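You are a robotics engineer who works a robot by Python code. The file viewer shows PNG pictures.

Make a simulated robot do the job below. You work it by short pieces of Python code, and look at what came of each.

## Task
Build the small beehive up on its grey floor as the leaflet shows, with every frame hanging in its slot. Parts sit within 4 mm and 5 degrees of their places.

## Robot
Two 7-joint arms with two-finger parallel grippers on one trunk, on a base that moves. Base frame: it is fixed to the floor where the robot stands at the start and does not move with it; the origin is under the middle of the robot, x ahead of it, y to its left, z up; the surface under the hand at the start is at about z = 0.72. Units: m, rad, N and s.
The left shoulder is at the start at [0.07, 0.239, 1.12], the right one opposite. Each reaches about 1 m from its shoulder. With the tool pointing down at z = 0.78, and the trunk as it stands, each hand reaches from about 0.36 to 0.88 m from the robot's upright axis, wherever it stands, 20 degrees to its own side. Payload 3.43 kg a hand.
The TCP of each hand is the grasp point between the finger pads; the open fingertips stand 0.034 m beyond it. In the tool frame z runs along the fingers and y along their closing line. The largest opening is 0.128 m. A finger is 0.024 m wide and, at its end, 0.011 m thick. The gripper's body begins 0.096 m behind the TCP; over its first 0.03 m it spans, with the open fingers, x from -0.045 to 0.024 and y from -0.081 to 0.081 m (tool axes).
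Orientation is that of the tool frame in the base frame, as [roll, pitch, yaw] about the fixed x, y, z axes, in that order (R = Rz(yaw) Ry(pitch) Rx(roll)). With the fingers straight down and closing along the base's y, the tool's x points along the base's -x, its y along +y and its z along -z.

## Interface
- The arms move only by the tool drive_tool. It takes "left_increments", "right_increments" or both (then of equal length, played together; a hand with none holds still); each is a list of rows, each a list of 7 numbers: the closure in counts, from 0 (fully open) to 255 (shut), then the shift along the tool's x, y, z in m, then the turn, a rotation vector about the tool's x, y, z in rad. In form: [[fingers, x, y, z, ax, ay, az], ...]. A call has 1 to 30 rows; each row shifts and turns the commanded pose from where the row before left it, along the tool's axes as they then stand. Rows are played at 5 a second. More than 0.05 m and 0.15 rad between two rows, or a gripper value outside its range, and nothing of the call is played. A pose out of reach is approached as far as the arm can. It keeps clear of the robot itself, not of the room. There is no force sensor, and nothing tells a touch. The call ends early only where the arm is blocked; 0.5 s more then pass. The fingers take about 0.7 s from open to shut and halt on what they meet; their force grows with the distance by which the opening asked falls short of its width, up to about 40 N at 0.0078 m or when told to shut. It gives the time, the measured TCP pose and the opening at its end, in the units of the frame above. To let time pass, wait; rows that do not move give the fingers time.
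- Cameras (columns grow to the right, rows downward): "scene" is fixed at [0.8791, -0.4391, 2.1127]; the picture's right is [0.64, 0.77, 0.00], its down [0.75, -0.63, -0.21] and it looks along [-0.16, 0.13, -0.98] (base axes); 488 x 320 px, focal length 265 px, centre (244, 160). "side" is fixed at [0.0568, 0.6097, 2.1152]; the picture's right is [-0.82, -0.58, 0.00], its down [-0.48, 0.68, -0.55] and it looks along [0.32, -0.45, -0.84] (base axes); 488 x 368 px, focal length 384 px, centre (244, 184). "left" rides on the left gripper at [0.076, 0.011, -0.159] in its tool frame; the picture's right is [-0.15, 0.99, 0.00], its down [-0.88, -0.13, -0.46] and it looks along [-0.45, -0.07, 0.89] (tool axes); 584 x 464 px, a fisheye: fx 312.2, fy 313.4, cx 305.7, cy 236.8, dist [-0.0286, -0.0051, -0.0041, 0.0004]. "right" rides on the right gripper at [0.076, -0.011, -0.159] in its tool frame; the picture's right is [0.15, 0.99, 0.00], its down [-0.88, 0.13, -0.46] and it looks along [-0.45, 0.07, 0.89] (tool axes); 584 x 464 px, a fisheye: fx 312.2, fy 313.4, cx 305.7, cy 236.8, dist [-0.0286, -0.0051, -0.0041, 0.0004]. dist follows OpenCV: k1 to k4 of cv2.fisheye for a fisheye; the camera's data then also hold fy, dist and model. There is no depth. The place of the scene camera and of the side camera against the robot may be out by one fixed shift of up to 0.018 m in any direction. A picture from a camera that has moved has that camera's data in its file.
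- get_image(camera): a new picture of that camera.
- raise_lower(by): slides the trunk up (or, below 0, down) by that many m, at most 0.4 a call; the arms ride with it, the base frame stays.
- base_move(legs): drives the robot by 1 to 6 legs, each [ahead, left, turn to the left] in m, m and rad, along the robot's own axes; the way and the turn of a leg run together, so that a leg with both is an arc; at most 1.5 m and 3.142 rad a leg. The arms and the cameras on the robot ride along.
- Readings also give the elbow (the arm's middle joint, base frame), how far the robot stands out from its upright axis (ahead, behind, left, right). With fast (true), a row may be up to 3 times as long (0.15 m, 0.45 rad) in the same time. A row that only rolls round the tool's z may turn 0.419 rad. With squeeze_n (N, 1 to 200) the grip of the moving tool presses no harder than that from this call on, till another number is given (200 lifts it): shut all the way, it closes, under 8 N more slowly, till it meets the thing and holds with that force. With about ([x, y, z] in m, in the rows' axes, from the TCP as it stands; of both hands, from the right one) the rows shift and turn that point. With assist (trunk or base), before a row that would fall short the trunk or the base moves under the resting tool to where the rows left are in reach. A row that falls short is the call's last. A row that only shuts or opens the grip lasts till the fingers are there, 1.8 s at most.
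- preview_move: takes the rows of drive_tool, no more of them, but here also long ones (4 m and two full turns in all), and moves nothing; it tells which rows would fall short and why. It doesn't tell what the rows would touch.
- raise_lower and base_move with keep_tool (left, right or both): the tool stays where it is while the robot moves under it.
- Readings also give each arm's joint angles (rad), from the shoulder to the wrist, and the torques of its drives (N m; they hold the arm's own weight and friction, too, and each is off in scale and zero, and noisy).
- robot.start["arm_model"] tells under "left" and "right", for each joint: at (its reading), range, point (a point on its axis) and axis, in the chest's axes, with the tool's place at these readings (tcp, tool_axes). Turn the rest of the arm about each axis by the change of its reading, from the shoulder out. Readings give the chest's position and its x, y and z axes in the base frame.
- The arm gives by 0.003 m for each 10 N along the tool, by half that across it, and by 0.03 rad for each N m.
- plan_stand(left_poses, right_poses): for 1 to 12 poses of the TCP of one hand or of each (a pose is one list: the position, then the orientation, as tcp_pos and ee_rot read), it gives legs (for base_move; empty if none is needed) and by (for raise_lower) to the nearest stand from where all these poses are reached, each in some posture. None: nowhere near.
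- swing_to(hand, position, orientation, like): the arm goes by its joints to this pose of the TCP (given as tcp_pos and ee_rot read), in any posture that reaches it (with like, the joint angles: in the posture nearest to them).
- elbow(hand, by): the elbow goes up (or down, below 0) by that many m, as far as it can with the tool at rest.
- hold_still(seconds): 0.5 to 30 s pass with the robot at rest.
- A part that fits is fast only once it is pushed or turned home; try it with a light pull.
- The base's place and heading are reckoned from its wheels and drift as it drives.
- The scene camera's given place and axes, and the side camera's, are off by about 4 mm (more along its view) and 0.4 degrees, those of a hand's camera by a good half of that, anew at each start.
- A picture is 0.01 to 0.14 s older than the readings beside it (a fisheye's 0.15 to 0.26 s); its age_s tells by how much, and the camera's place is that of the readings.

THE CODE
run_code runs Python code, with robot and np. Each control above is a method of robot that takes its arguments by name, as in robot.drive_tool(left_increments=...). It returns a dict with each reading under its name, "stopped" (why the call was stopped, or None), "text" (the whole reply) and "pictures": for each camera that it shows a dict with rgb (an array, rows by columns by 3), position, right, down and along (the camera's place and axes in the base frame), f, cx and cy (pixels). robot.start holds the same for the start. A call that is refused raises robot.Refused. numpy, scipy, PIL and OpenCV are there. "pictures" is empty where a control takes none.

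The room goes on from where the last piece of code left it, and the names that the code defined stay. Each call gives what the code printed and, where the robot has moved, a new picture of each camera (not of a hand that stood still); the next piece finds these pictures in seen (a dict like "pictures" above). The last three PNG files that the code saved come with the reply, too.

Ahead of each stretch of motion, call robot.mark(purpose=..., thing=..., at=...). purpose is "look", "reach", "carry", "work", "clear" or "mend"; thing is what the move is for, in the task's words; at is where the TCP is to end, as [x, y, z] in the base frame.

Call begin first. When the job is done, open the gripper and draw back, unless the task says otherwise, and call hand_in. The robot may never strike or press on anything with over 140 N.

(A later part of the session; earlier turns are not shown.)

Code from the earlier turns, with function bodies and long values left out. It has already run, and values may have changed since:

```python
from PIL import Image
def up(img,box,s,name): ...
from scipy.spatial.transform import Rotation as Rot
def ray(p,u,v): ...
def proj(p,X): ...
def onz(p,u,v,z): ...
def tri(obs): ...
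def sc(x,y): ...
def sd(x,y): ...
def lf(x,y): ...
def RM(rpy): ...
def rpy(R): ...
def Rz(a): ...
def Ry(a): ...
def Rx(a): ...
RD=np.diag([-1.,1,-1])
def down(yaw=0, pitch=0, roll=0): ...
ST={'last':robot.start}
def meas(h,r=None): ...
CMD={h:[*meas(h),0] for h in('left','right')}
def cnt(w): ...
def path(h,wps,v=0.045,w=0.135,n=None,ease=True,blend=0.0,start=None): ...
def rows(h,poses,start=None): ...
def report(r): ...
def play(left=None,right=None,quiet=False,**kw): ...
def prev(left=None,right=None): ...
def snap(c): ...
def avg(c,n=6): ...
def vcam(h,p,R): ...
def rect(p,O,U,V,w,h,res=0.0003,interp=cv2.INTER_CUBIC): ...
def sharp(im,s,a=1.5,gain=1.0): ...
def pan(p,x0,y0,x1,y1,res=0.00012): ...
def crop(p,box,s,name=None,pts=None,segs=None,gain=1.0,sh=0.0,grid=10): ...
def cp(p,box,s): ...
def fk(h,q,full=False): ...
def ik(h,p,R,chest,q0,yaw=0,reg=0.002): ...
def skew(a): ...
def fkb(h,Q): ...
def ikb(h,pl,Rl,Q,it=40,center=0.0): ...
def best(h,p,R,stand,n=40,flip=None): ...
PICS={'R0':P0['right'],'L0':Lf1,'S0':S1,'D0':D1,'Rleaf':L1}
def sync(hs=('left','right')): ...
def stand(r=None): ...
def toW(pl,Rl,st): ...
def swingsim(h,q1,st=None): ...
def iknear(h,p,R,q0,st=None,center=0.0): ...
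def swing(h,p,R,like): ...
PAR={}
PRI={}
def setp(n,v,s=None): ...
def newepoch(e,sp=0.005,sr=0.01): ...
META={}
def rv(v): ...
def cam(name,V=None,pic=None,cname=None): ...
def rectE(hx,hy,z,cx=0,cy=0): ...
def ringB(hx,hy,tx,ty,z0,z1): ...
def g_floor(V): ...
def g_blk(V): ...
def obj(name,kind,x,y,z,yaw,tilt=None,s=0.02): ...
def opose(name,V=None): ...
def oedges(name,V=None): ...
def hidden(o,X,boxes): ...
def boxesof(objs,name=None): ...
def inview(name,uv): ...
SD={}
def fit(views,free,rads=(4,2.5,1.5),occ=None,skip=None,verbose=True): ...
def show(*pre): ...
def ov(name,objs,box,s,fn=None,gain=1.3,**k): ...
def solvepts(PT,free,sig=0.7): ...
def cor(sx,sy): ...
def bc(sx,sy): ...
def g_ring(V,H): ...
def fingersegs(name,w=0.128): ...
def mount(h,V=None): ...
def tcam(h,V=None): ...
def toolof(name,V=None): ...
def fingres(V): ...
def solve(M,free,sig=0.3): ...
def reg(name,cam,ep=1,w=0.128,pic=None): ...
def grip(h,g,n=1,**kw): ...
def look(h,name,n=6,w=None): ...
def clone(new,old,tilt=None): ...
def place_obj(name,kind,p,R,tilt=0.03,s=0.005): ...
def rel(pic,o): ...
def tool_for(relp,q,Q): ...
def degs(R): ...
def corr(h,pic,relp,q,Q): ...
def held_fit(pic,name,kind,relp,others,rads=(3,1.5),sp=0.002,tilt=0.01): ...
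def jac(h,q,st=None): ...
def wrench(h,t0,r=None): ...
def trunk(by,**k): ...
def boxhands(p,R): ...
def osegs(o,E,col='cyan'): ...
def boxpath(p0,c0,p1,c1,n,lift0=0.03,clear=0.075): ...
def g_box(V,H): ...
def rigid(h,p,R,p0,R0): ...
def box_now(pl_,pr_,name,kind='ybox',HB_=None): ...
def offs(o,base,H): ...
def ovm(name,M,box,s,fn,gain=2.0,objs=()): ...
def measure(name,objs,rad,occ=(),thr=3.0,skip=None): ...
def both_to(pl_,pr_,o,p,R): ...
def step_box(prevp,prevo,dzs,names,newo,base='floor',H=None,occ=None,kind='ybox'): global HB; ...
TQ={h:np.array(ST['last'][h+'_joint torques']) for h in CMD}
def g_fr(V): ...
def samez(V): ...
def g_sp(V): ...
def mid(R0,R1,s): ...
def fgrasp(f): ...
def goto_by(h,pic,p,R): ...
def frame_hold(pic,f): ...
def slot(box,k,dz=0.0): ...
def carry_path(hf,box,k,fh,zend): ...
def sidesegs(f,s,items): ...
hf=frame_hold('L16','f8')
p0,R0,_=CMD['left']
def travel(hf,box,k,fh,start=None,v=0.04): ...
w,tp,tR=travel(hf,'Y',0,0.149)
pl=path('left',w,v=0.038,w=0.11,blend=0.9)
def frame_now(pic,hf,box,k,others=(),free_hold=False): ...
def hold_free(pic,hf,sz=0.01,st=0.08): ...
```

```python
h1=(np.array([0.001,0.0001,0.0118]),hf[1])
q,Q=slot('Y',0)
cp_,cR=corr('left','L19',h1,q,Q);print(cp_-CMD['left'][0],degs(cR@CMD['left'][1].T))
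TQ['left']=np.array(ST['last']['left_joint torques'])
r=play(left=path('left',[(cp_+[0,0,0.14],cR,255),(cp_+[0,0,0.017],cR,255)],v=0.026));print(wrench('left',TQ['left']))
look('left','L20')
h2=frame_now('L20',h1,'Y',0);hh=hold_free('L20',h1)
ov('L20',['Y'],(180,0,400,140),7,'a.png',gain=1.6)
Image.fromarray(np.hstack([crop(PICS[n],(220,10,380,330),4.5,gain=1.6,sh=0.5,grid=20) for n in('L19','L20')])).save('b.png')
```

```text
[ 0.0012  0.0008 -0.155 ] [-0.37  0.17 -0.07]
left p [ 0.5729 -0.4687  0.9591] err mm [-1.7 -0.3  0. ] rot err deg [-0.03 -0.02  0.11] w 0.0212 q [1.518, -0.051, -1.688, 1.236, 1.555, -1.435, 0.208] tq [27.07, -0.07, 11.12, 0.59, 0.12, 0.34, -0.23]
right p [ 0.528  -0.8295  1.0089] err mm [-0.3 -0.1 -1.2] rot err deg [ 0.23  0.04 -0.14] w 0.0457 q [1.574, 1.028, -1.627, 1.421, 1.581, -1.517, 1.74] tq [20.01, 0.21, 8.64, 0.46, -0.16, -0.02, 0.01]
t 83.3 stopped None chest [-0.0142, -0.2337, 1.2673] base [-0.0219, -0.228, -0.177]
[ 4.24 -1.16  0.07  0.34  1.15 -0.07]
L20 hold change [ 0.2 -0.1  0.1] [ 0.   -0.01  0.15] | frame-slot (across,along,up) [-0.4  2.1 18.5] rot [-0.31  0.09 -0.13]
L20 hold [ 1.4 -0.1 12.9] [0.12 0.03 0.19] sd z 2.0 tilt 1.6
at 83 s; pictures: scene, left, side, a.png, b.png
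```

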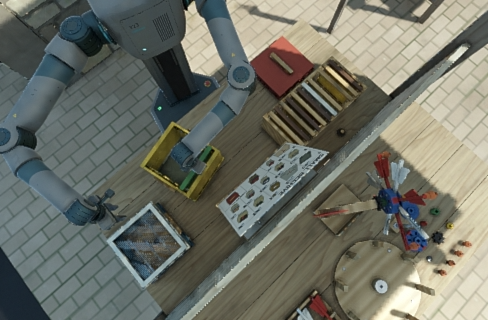

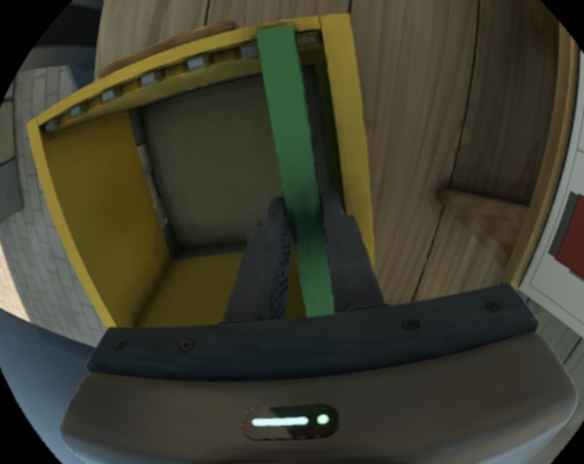

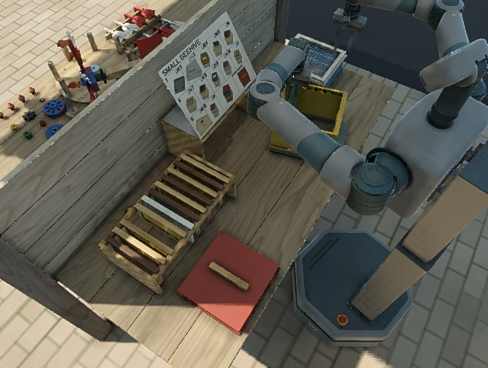

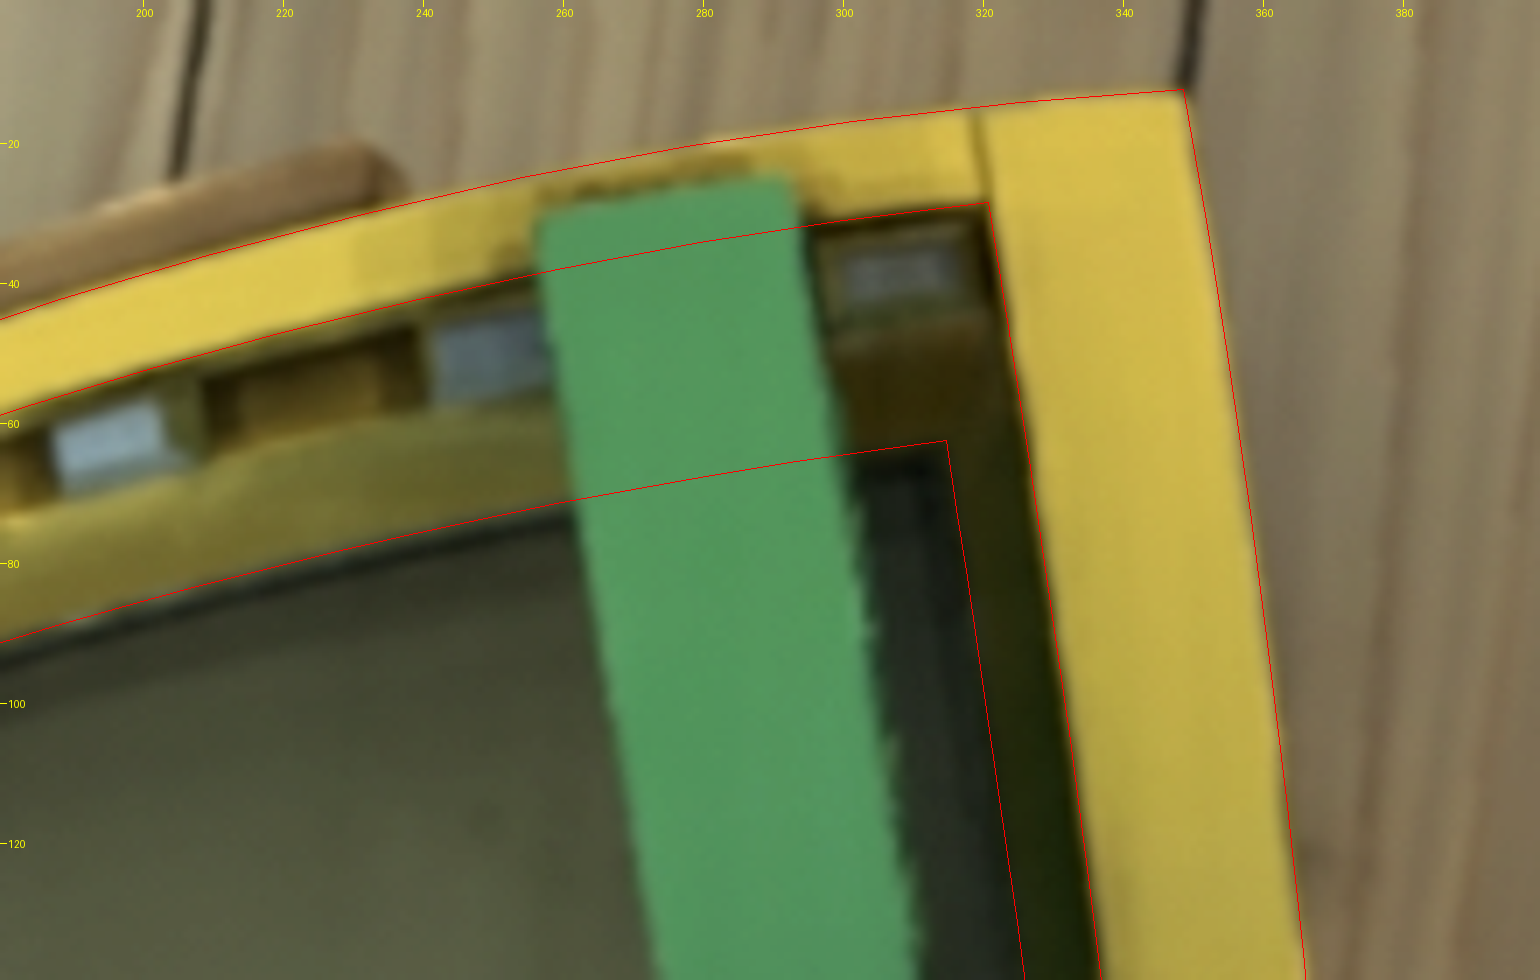

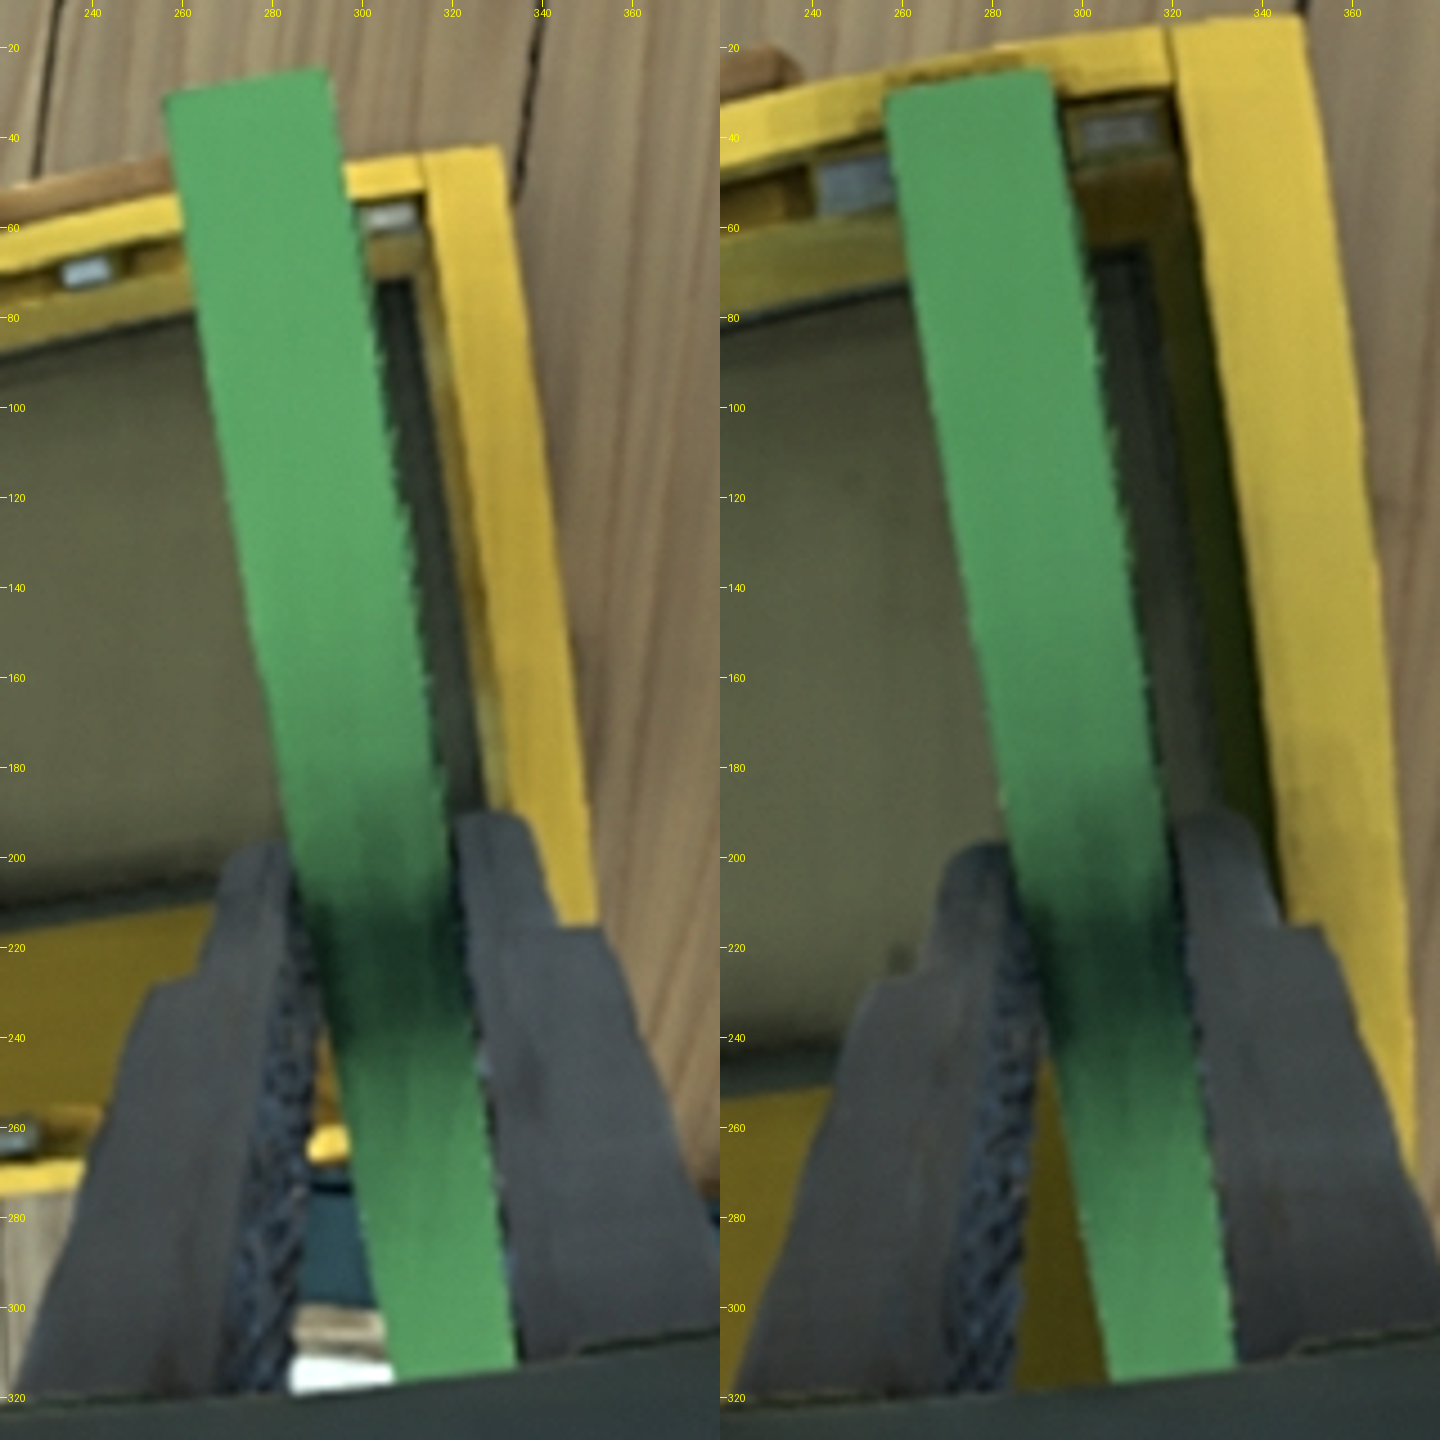

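```python
NP=[20]
def nl(h='left'):
    NP[0]+=1;return look(h,('L' if h=='left' else 'R')+str(NP[0]))
def frame_err(box,k):
    q,Q=slot(box,k);Rb=opose(box)[1];a,A=opose('hf');return (a-q)@Rb,Rot.from_matrix(Rb.T@A@Q.T@Rb).as_rotvec()
def fstep(pic,h,box,k,ups,others=(),bias=np.zeros(3)):
    q,Q=slot(box,k);cp_,cR=corr('left',pic,h,q+opose(box)[1]@bias,Q)
    cR=mid(META[pic]['cmd'][1],cR,0.7)
    r=play(left=[(cp_+[0,0,u],cR,255) for u in ups],quiet=True)
    n=nl();h_=frame_now(n,h,box,k,others);print('   F',wrench('left',TQ['left']),'w',r['left_grip_width']);return n
TQ['left']=np.array(ST['last']['left_joint torques'])
n=fstep('L20',h2,'Y',0,(0.015,0.0125))
e,ro=frame_err('Y',0)
if abs(e[1])>0.0006 or abs(e[0])>0.001: n=fstep(n,h2,'Y',0,(0.0115,))
ov(n,['Y'],(180,0,400,140),7,'a.png',gain=1.6)
```

```text
L21 hold change [ 0.1 -0.   0.1] [-0.   -0.01 -0.01] | frame-slot (across,along,up) [-0.2  0.9 12.1] rot [-0.38  0.22 -0.07]
   F [ 0.24  0.47 -0.08 -0.03  0.01  0.08] w 0.0212
L22 hold change [ 0.1 -0.   0.1] [-0.   -0.01 -0.01] | frame-slot (across,along,up) [0.6 0.7 9.5] rot [ 0.37  0.11 -0.15]
   F [-0.84  1.34  0.26 -0.27 -0.17 -0.01] w 0.0212
at 85 s; pictures: scene, left, side, a.png
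```

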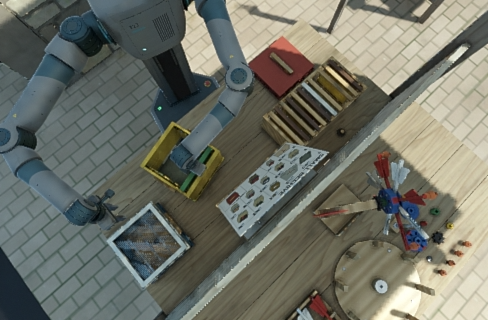

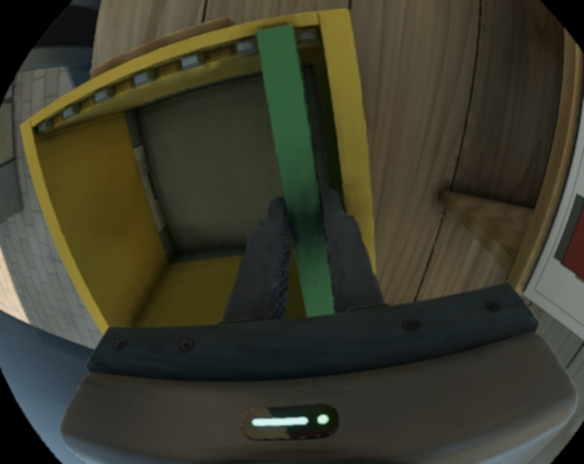

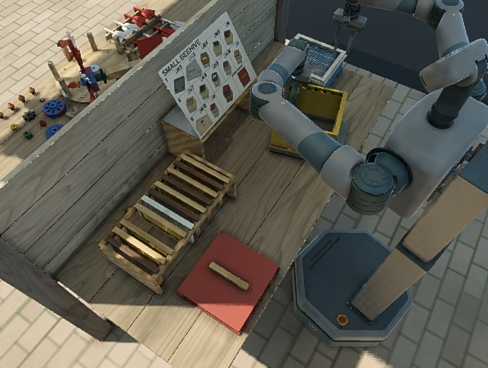

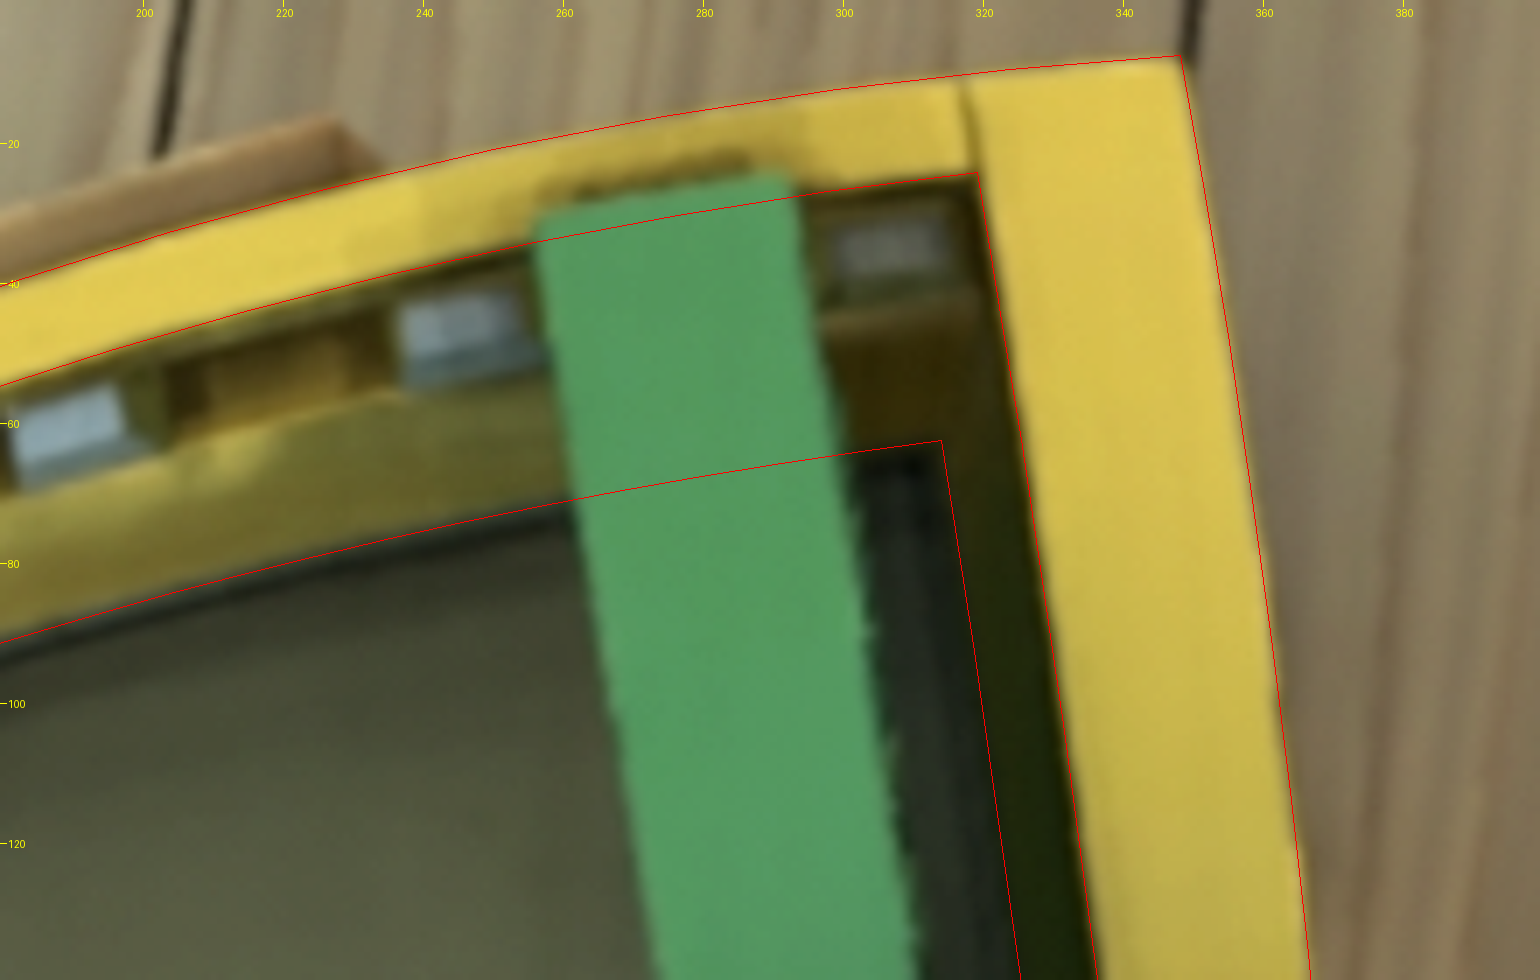

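```python
Rb=opose('Y')[1];p0,R0,_=CMD['left'];sh=Rb@[-0.0003,-0.0009,0]
r=play(left=[(p0+sh,R0,255),(p0+sh-[0,0,0.002],R0,255),(p0+sh-[0,0,0.0055],R0,255)],quiet=True)
n=nl();h3=frame_now(n,h2,'Y',0);F=wrench('left',TQ['left']);print(F)
e,ro=frame_err('Y',0)
ov(n,['Y'],(180,0,400,140),7,'a.png',gain=1.6)
if F[2]<3.5 and np.abs(h3[0]-h2[0]).max()<0.0005:
    p0,R0,_=CMD['left'];d=e[2]+0.004
    r=play(left=[(p0-[0,0,d*s],R0,255) for s in(0.4,0.8,1)])
    n=nl();h3=frame_now(n,h2,'Y',0);F=wrench('left',TQ['left']);print(F)
    ov(n,['Y'],(180,0,400,140),7,'b.png',gain=1.6)
```

```text
L23 hold change [ 0.1 -0.   0.1] [-0.   -0.01 -0.02] | frame-slot (across,along,up) [ 0.6 -1.7  5.8] rot [ 0.35  0.13 -0.07]
[-1.33  2.68  0.09 -0.32 -0.26  0.08]
left p [ 0.5762 -0.4713  0.9373] err mm [0.2 0.8 0.2] rot err deg [ 0.16 -0.1   0.07] w 0.0212 q [1.485, -0.075, -1.702, 1.183, 1.534, -1.424, 0.183] tq [26.13, -2.23, 11.15, -0.37, 0.06, 0.75, -0.29]
right p [ 0.5281 -0.8291  1.0092] err mm [-0.2  0.3 -0.9] rot err deg [ 0.23  0.04 -0.14] w 0.0457 q [1.574, 1.028, -1.627, 1.419, 1.581, -1.517, 1.738] tq [20.08, 0.33, 8.44, 0.82, -0.22, 0.02, 0.1]
t 86.3 stopped None chest [-0.0153, -0.2321, 1.2668] base [-0.0219, -0.228, -0.177]
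L24 hold change [-0.  -0.1  0.3] [-0.   -0.02 -0.01] | frame-slot (across,along,up) [ 0.3 -2.  -3.6] rot [ 0.28  0.06 -0.07]
[-5.28  9.52  2.88 -1.84 -1.14  0.05]
at 86 s; pictures: scene, left, side, a.png, b.png
```

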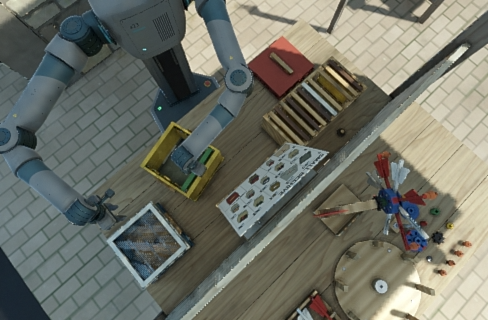

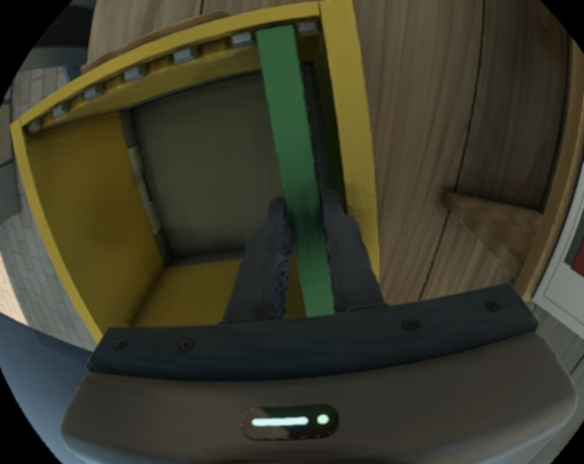

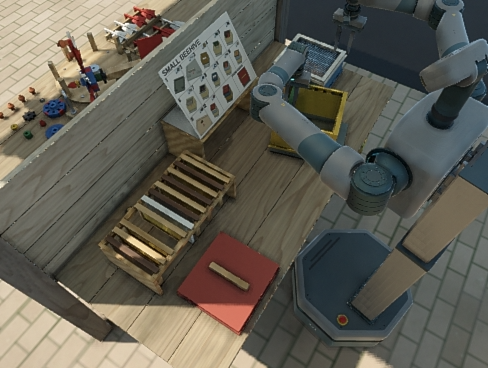

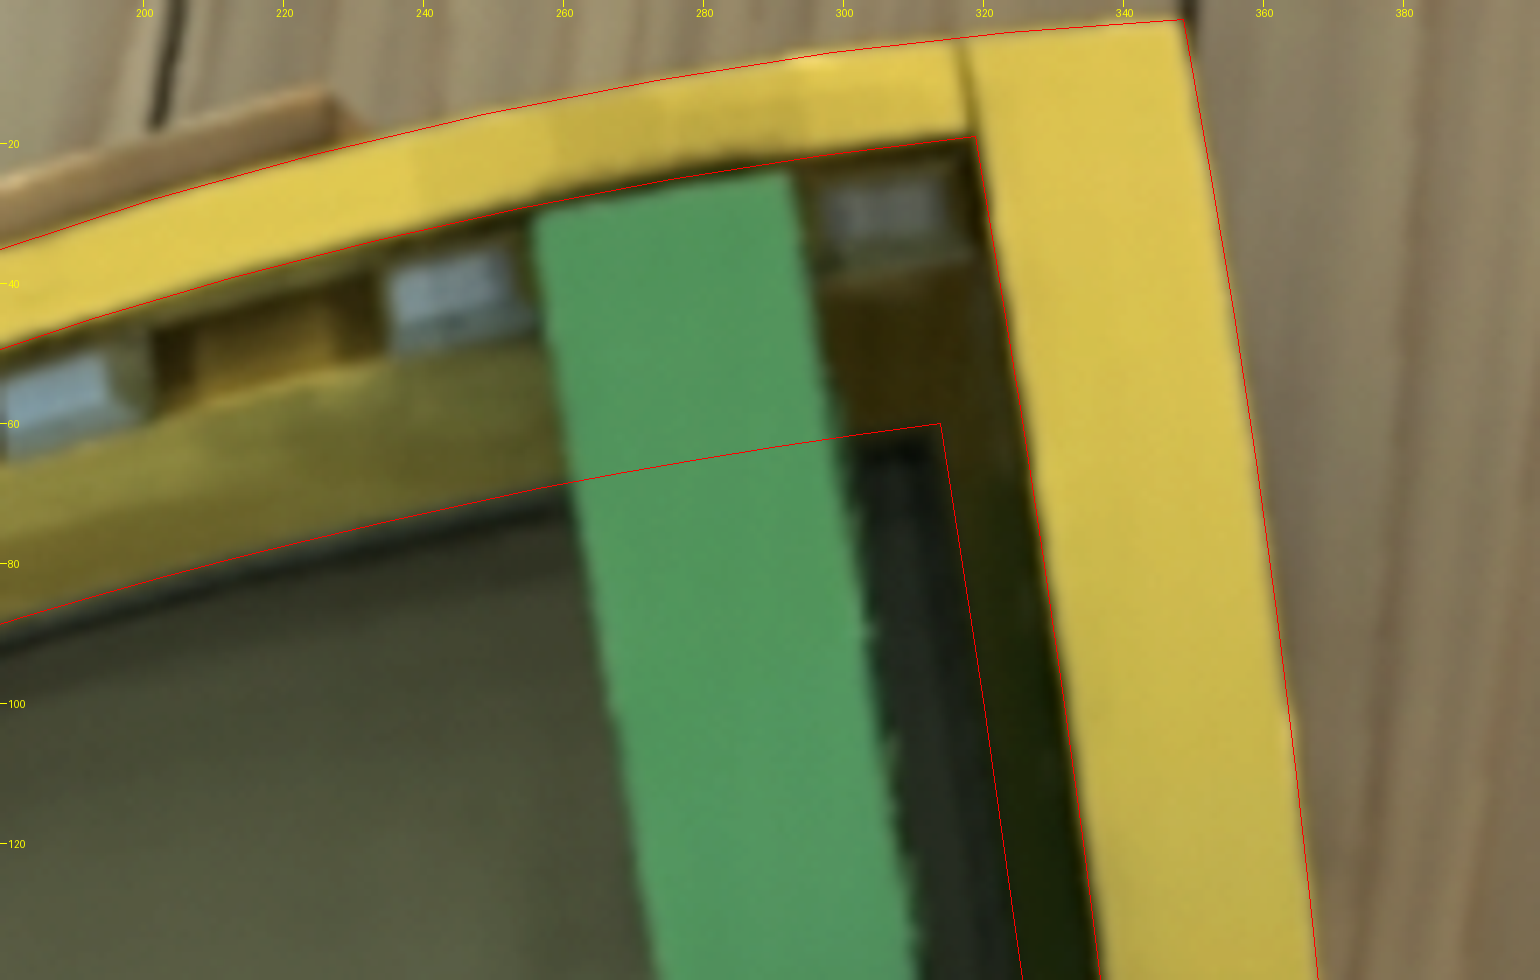

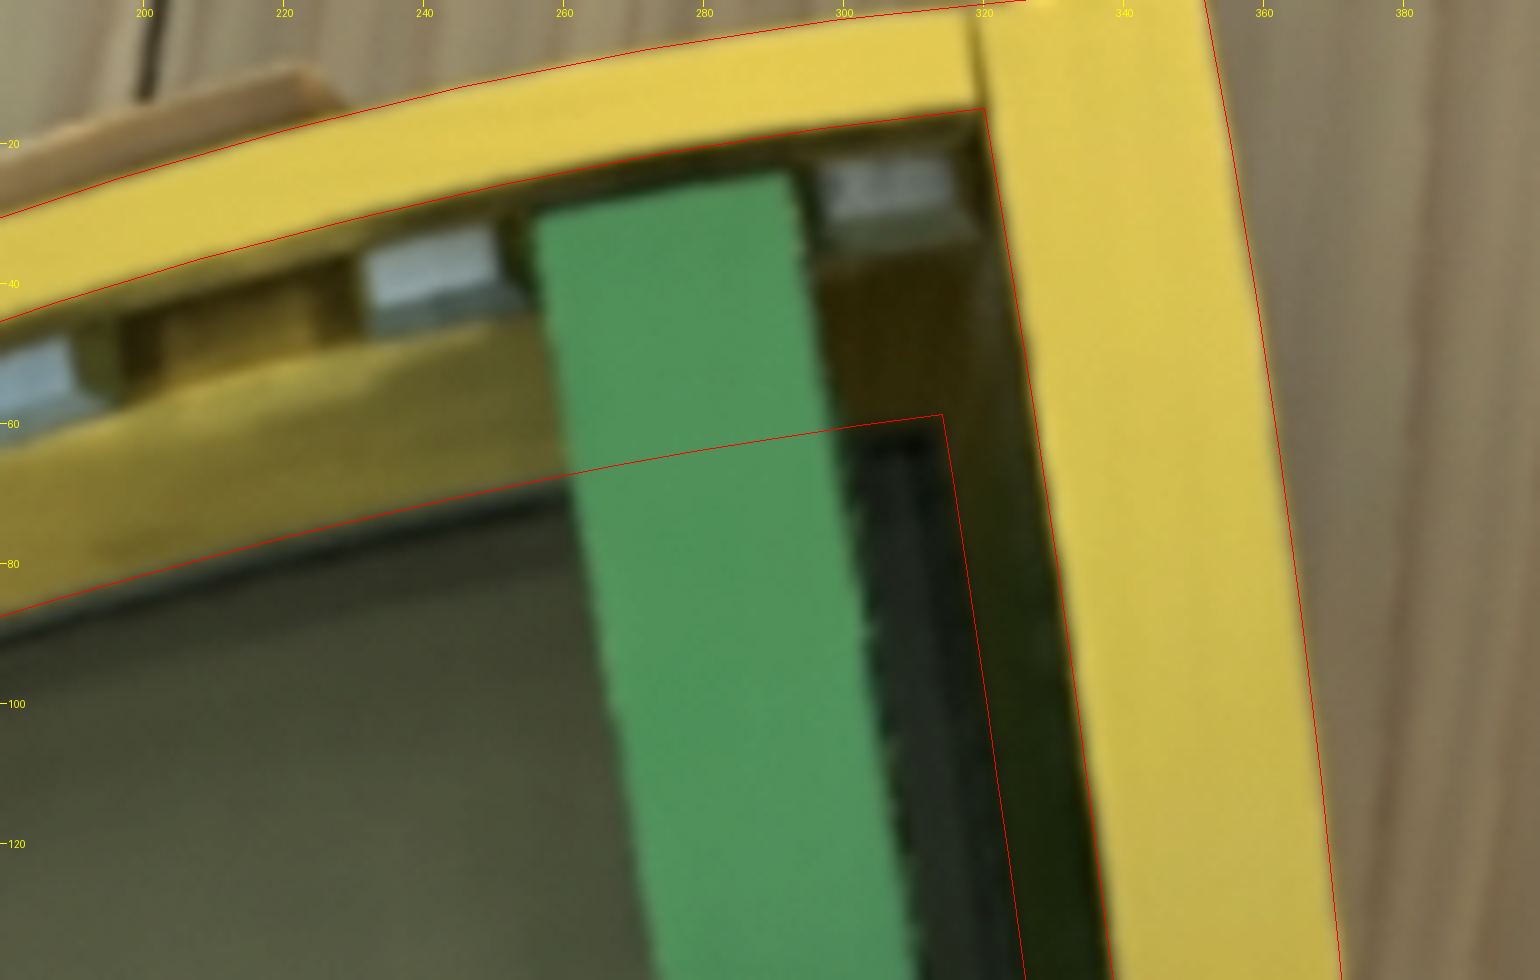

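```python
p0,R0,_=CMD['left'];sh=Rb@[-0.0002,0.0012,0]
r=play(left=[(p0+sh-[0,0,0.001],R0,255),(p0+sh-[0,0,0.0022],R0,255)]);print(wrench('left',TQ['left']))
n=nl();h3=frame_now(n,h2,'Y',0)
p0,R0,_=CMD['left'];oR=cnt(0.0255)
robot.mark(purpose='clear',thing='green frame',at=(p0+[0,0,0.06]).tolist())
r=grip('left',oR,quiet=True)
r=play(left=path('left',[(p0+[0,0,0.055],R0,oR)],v=0.024))
n=nl()
def seated(pic,name,box,k,others=()):
    fit({pic:[box]},['pic.'],rads=(4,2,1.2),verbose=False)
    q,Q=slot(box,k,-0.0045);place_obj(name,'fr',q,Q,None,0.002);PRI[name+'.z']=(q[2],0.003);PRI[name+'.b']=(0,0.03)
    fit({pic:[name]},[name+'.'],rads=(3,2,1.2),occ={pic:list(others)},verbose=False)
    Rb=opose(box)[1];a,A=opose(name);print(name,'in slot',((a-slot(box,k)[0])@Rb*1e3).round(1),'rot',degs(Rb.T@A@Q.T@Rb))
seated(n,'g0','Y',0)
ov(n,[],(60,0,420,340),4,'a.png',gain=1.5)
crop(avg('scene',6),(130,100,240,210),10,'b.png',gain=1.5)
```

```text
left p [ 0.5757 -0.4714  0.937 ] err mm [ 0.2 -0.4  2.1] rot err deg [-0.18  0.04  0.13] w 0.0212 q [1.484, -0.073, -1.7, 1.187, 1.532, -1.422, 0.187] tq [23.34, -2.31, 8.76, 0.33, 0.28, 0.43, -0.43]
right p [ 0.5277 -0.8292  1.0094] err mm [-0.6  0.2 -0.7] rot err deg [ 0.23  0.04 -0.14] w 0.0457 q [1.574, 1.028, -1.627, 1.419, 1.581, -1.515, 1.74] tq [20.08, 0.5, 8.36, 0.74, -0.18, 0.0, 0.09]
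t 87.0 stopped None chest [-0.0158, -0.2322, 1.2669] base [-0.0219, -0.2281, -0.177]
[-3.07  7.52  7.87 -1.67 -0.88  0.19]
L25 hold change [-0.  -0.1  0.3] [-0.   -0.02 -0.03] | frame-slot (across,along,up) [-0.  -2.  -5.3] rot [-0.01  0.01  0.06]
left p [ 0.5765 -0.4703  0.9897] err mm [ 1.   0.7 -0.2] rot err deg [-0.04 -0.04  0.13] w 0.0252 q [1.552, -0.063, -1.651, 1.213, 1.576, -1.489, 0.195] tq [26.84, -0.45, 11.19, -0.22, 0.27, 0.21, -0.37]
right p [ 0.5283 -0.8296  1.0089] err mm [ 0.  -0.2 -1.2] rot err deg [ 0.23  0.04 -0.14] w 0.0457 q [1.562, 1.028, -1.606, 1.419, 1.573, -1.525, 1.74] tq [20.7, 0.84, 8.68, 0.58, -0.17, -0.09, 0.11]
t 89.1 stopped None chest [-0.0152, -0.2333, 1.2662] base [-0.0219, -0.228, -0.177]
g0 in slot [-0.7  2.  -6.2] rot [-0.05  0.   -0.03]
at 89 s; pictures: scene, left, side, a.png, b.png
```

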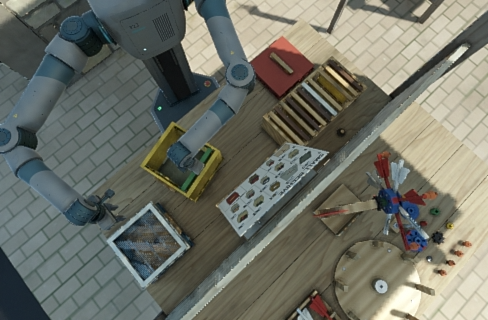

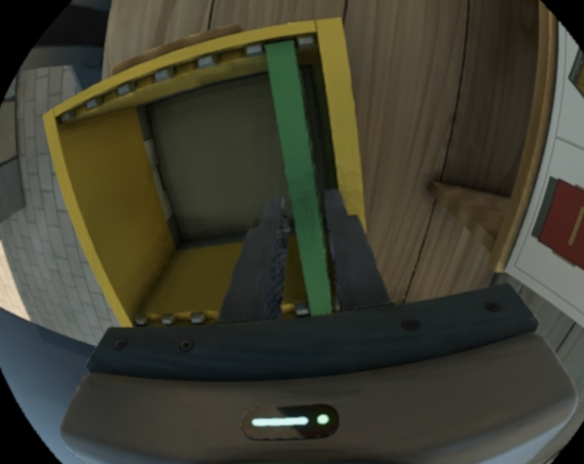

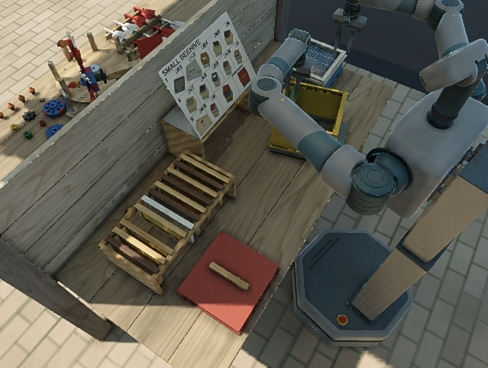

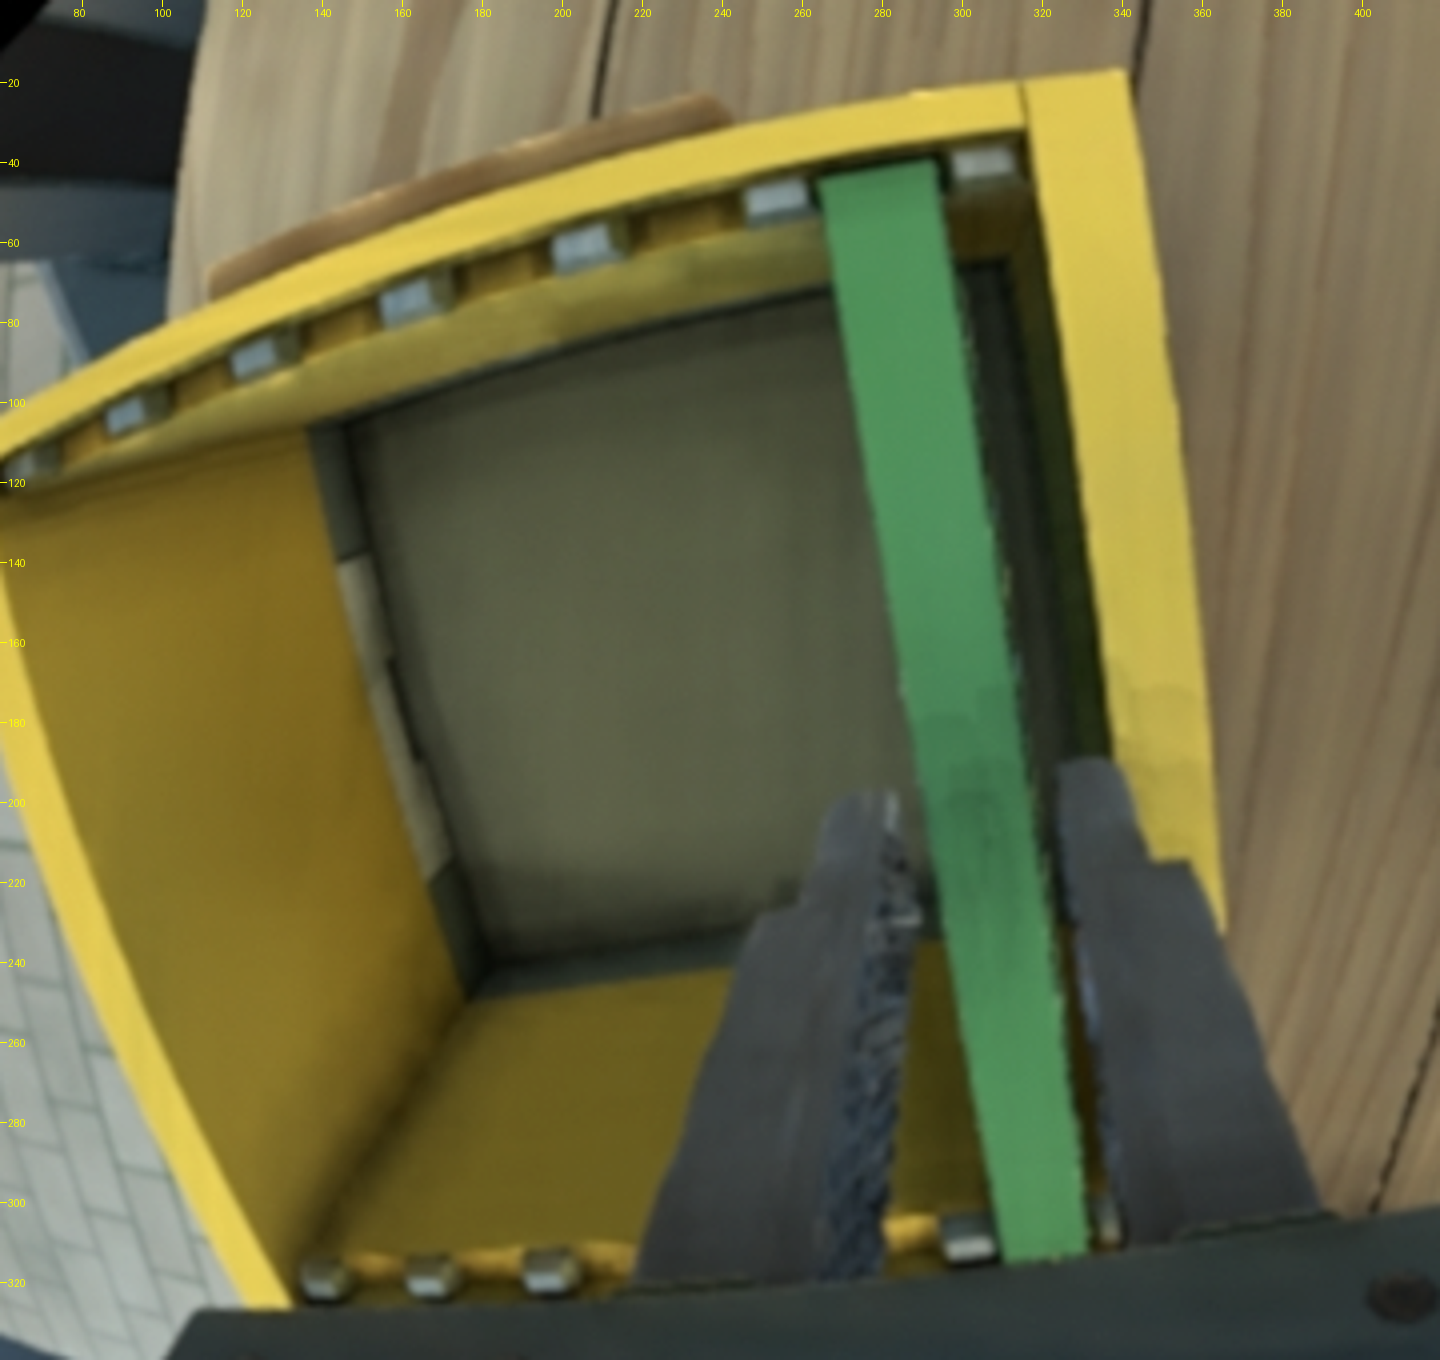

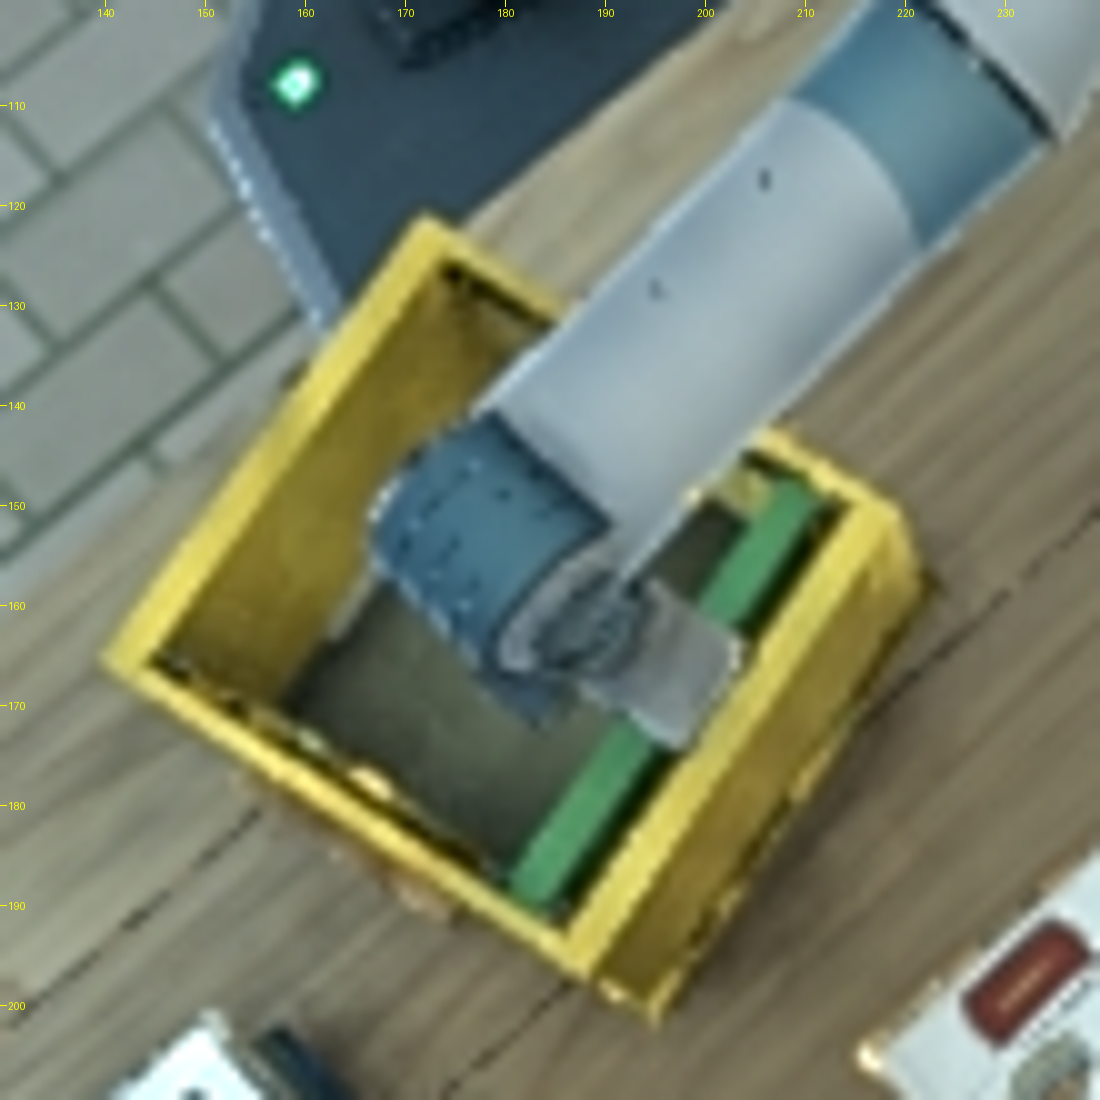

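```python
q,Q=slot('Y',0,-0.005);place_obj('g0','fr',q-0.0015*Rb[:,1],Q,None,0.002)
def wallsegs(f,s,ys,z):
    return sum([osegs(f,[((-0.125,s*y,z),(0.125,s*y,z))],c) for y,c in ys],[])
i1=crop(cam('L11'),(430,0,550,300),5,segs=wallsegs('f11',1,[(0.02,'red'),(0.025,'cyan'),(0.035,'lime')],-0.010),gain=1.3,sh=0.5,grid=20)
i2=crop(cam('L18'),(350,20,470,320),5,segs=wallsegs('f11',1,[(0.02,'red'),(0.025,'cyan'),(0.035,'lime')],-0.010),gain=1.3,sh=0.5,grid=20)
Image.fromarray(np.hstack([i1,i2])).save('a.png')
i1=crop(cam('L0'),(180,135,290,320),7,segs=wallsegs('f0',-1,[(0.02,'red'),(0.025,'cyan'),(0.035,'lime')],-0.010),gain=1.5,sh=0.5,grid=20)
i2=crop(cam('L1'),(425,80,535,265),7,segs=wallsegs('f0',-1,[(0.02,'red'),(0.025,'cyan'),(0.035,'lime')],-0.010),gain=1.5,sh=0.5,grid=20)
Image.fromarray(np.hstack([i1,i2])).save('b.png')
```

```text
at 89 s; pictures: a.png, b.png
```

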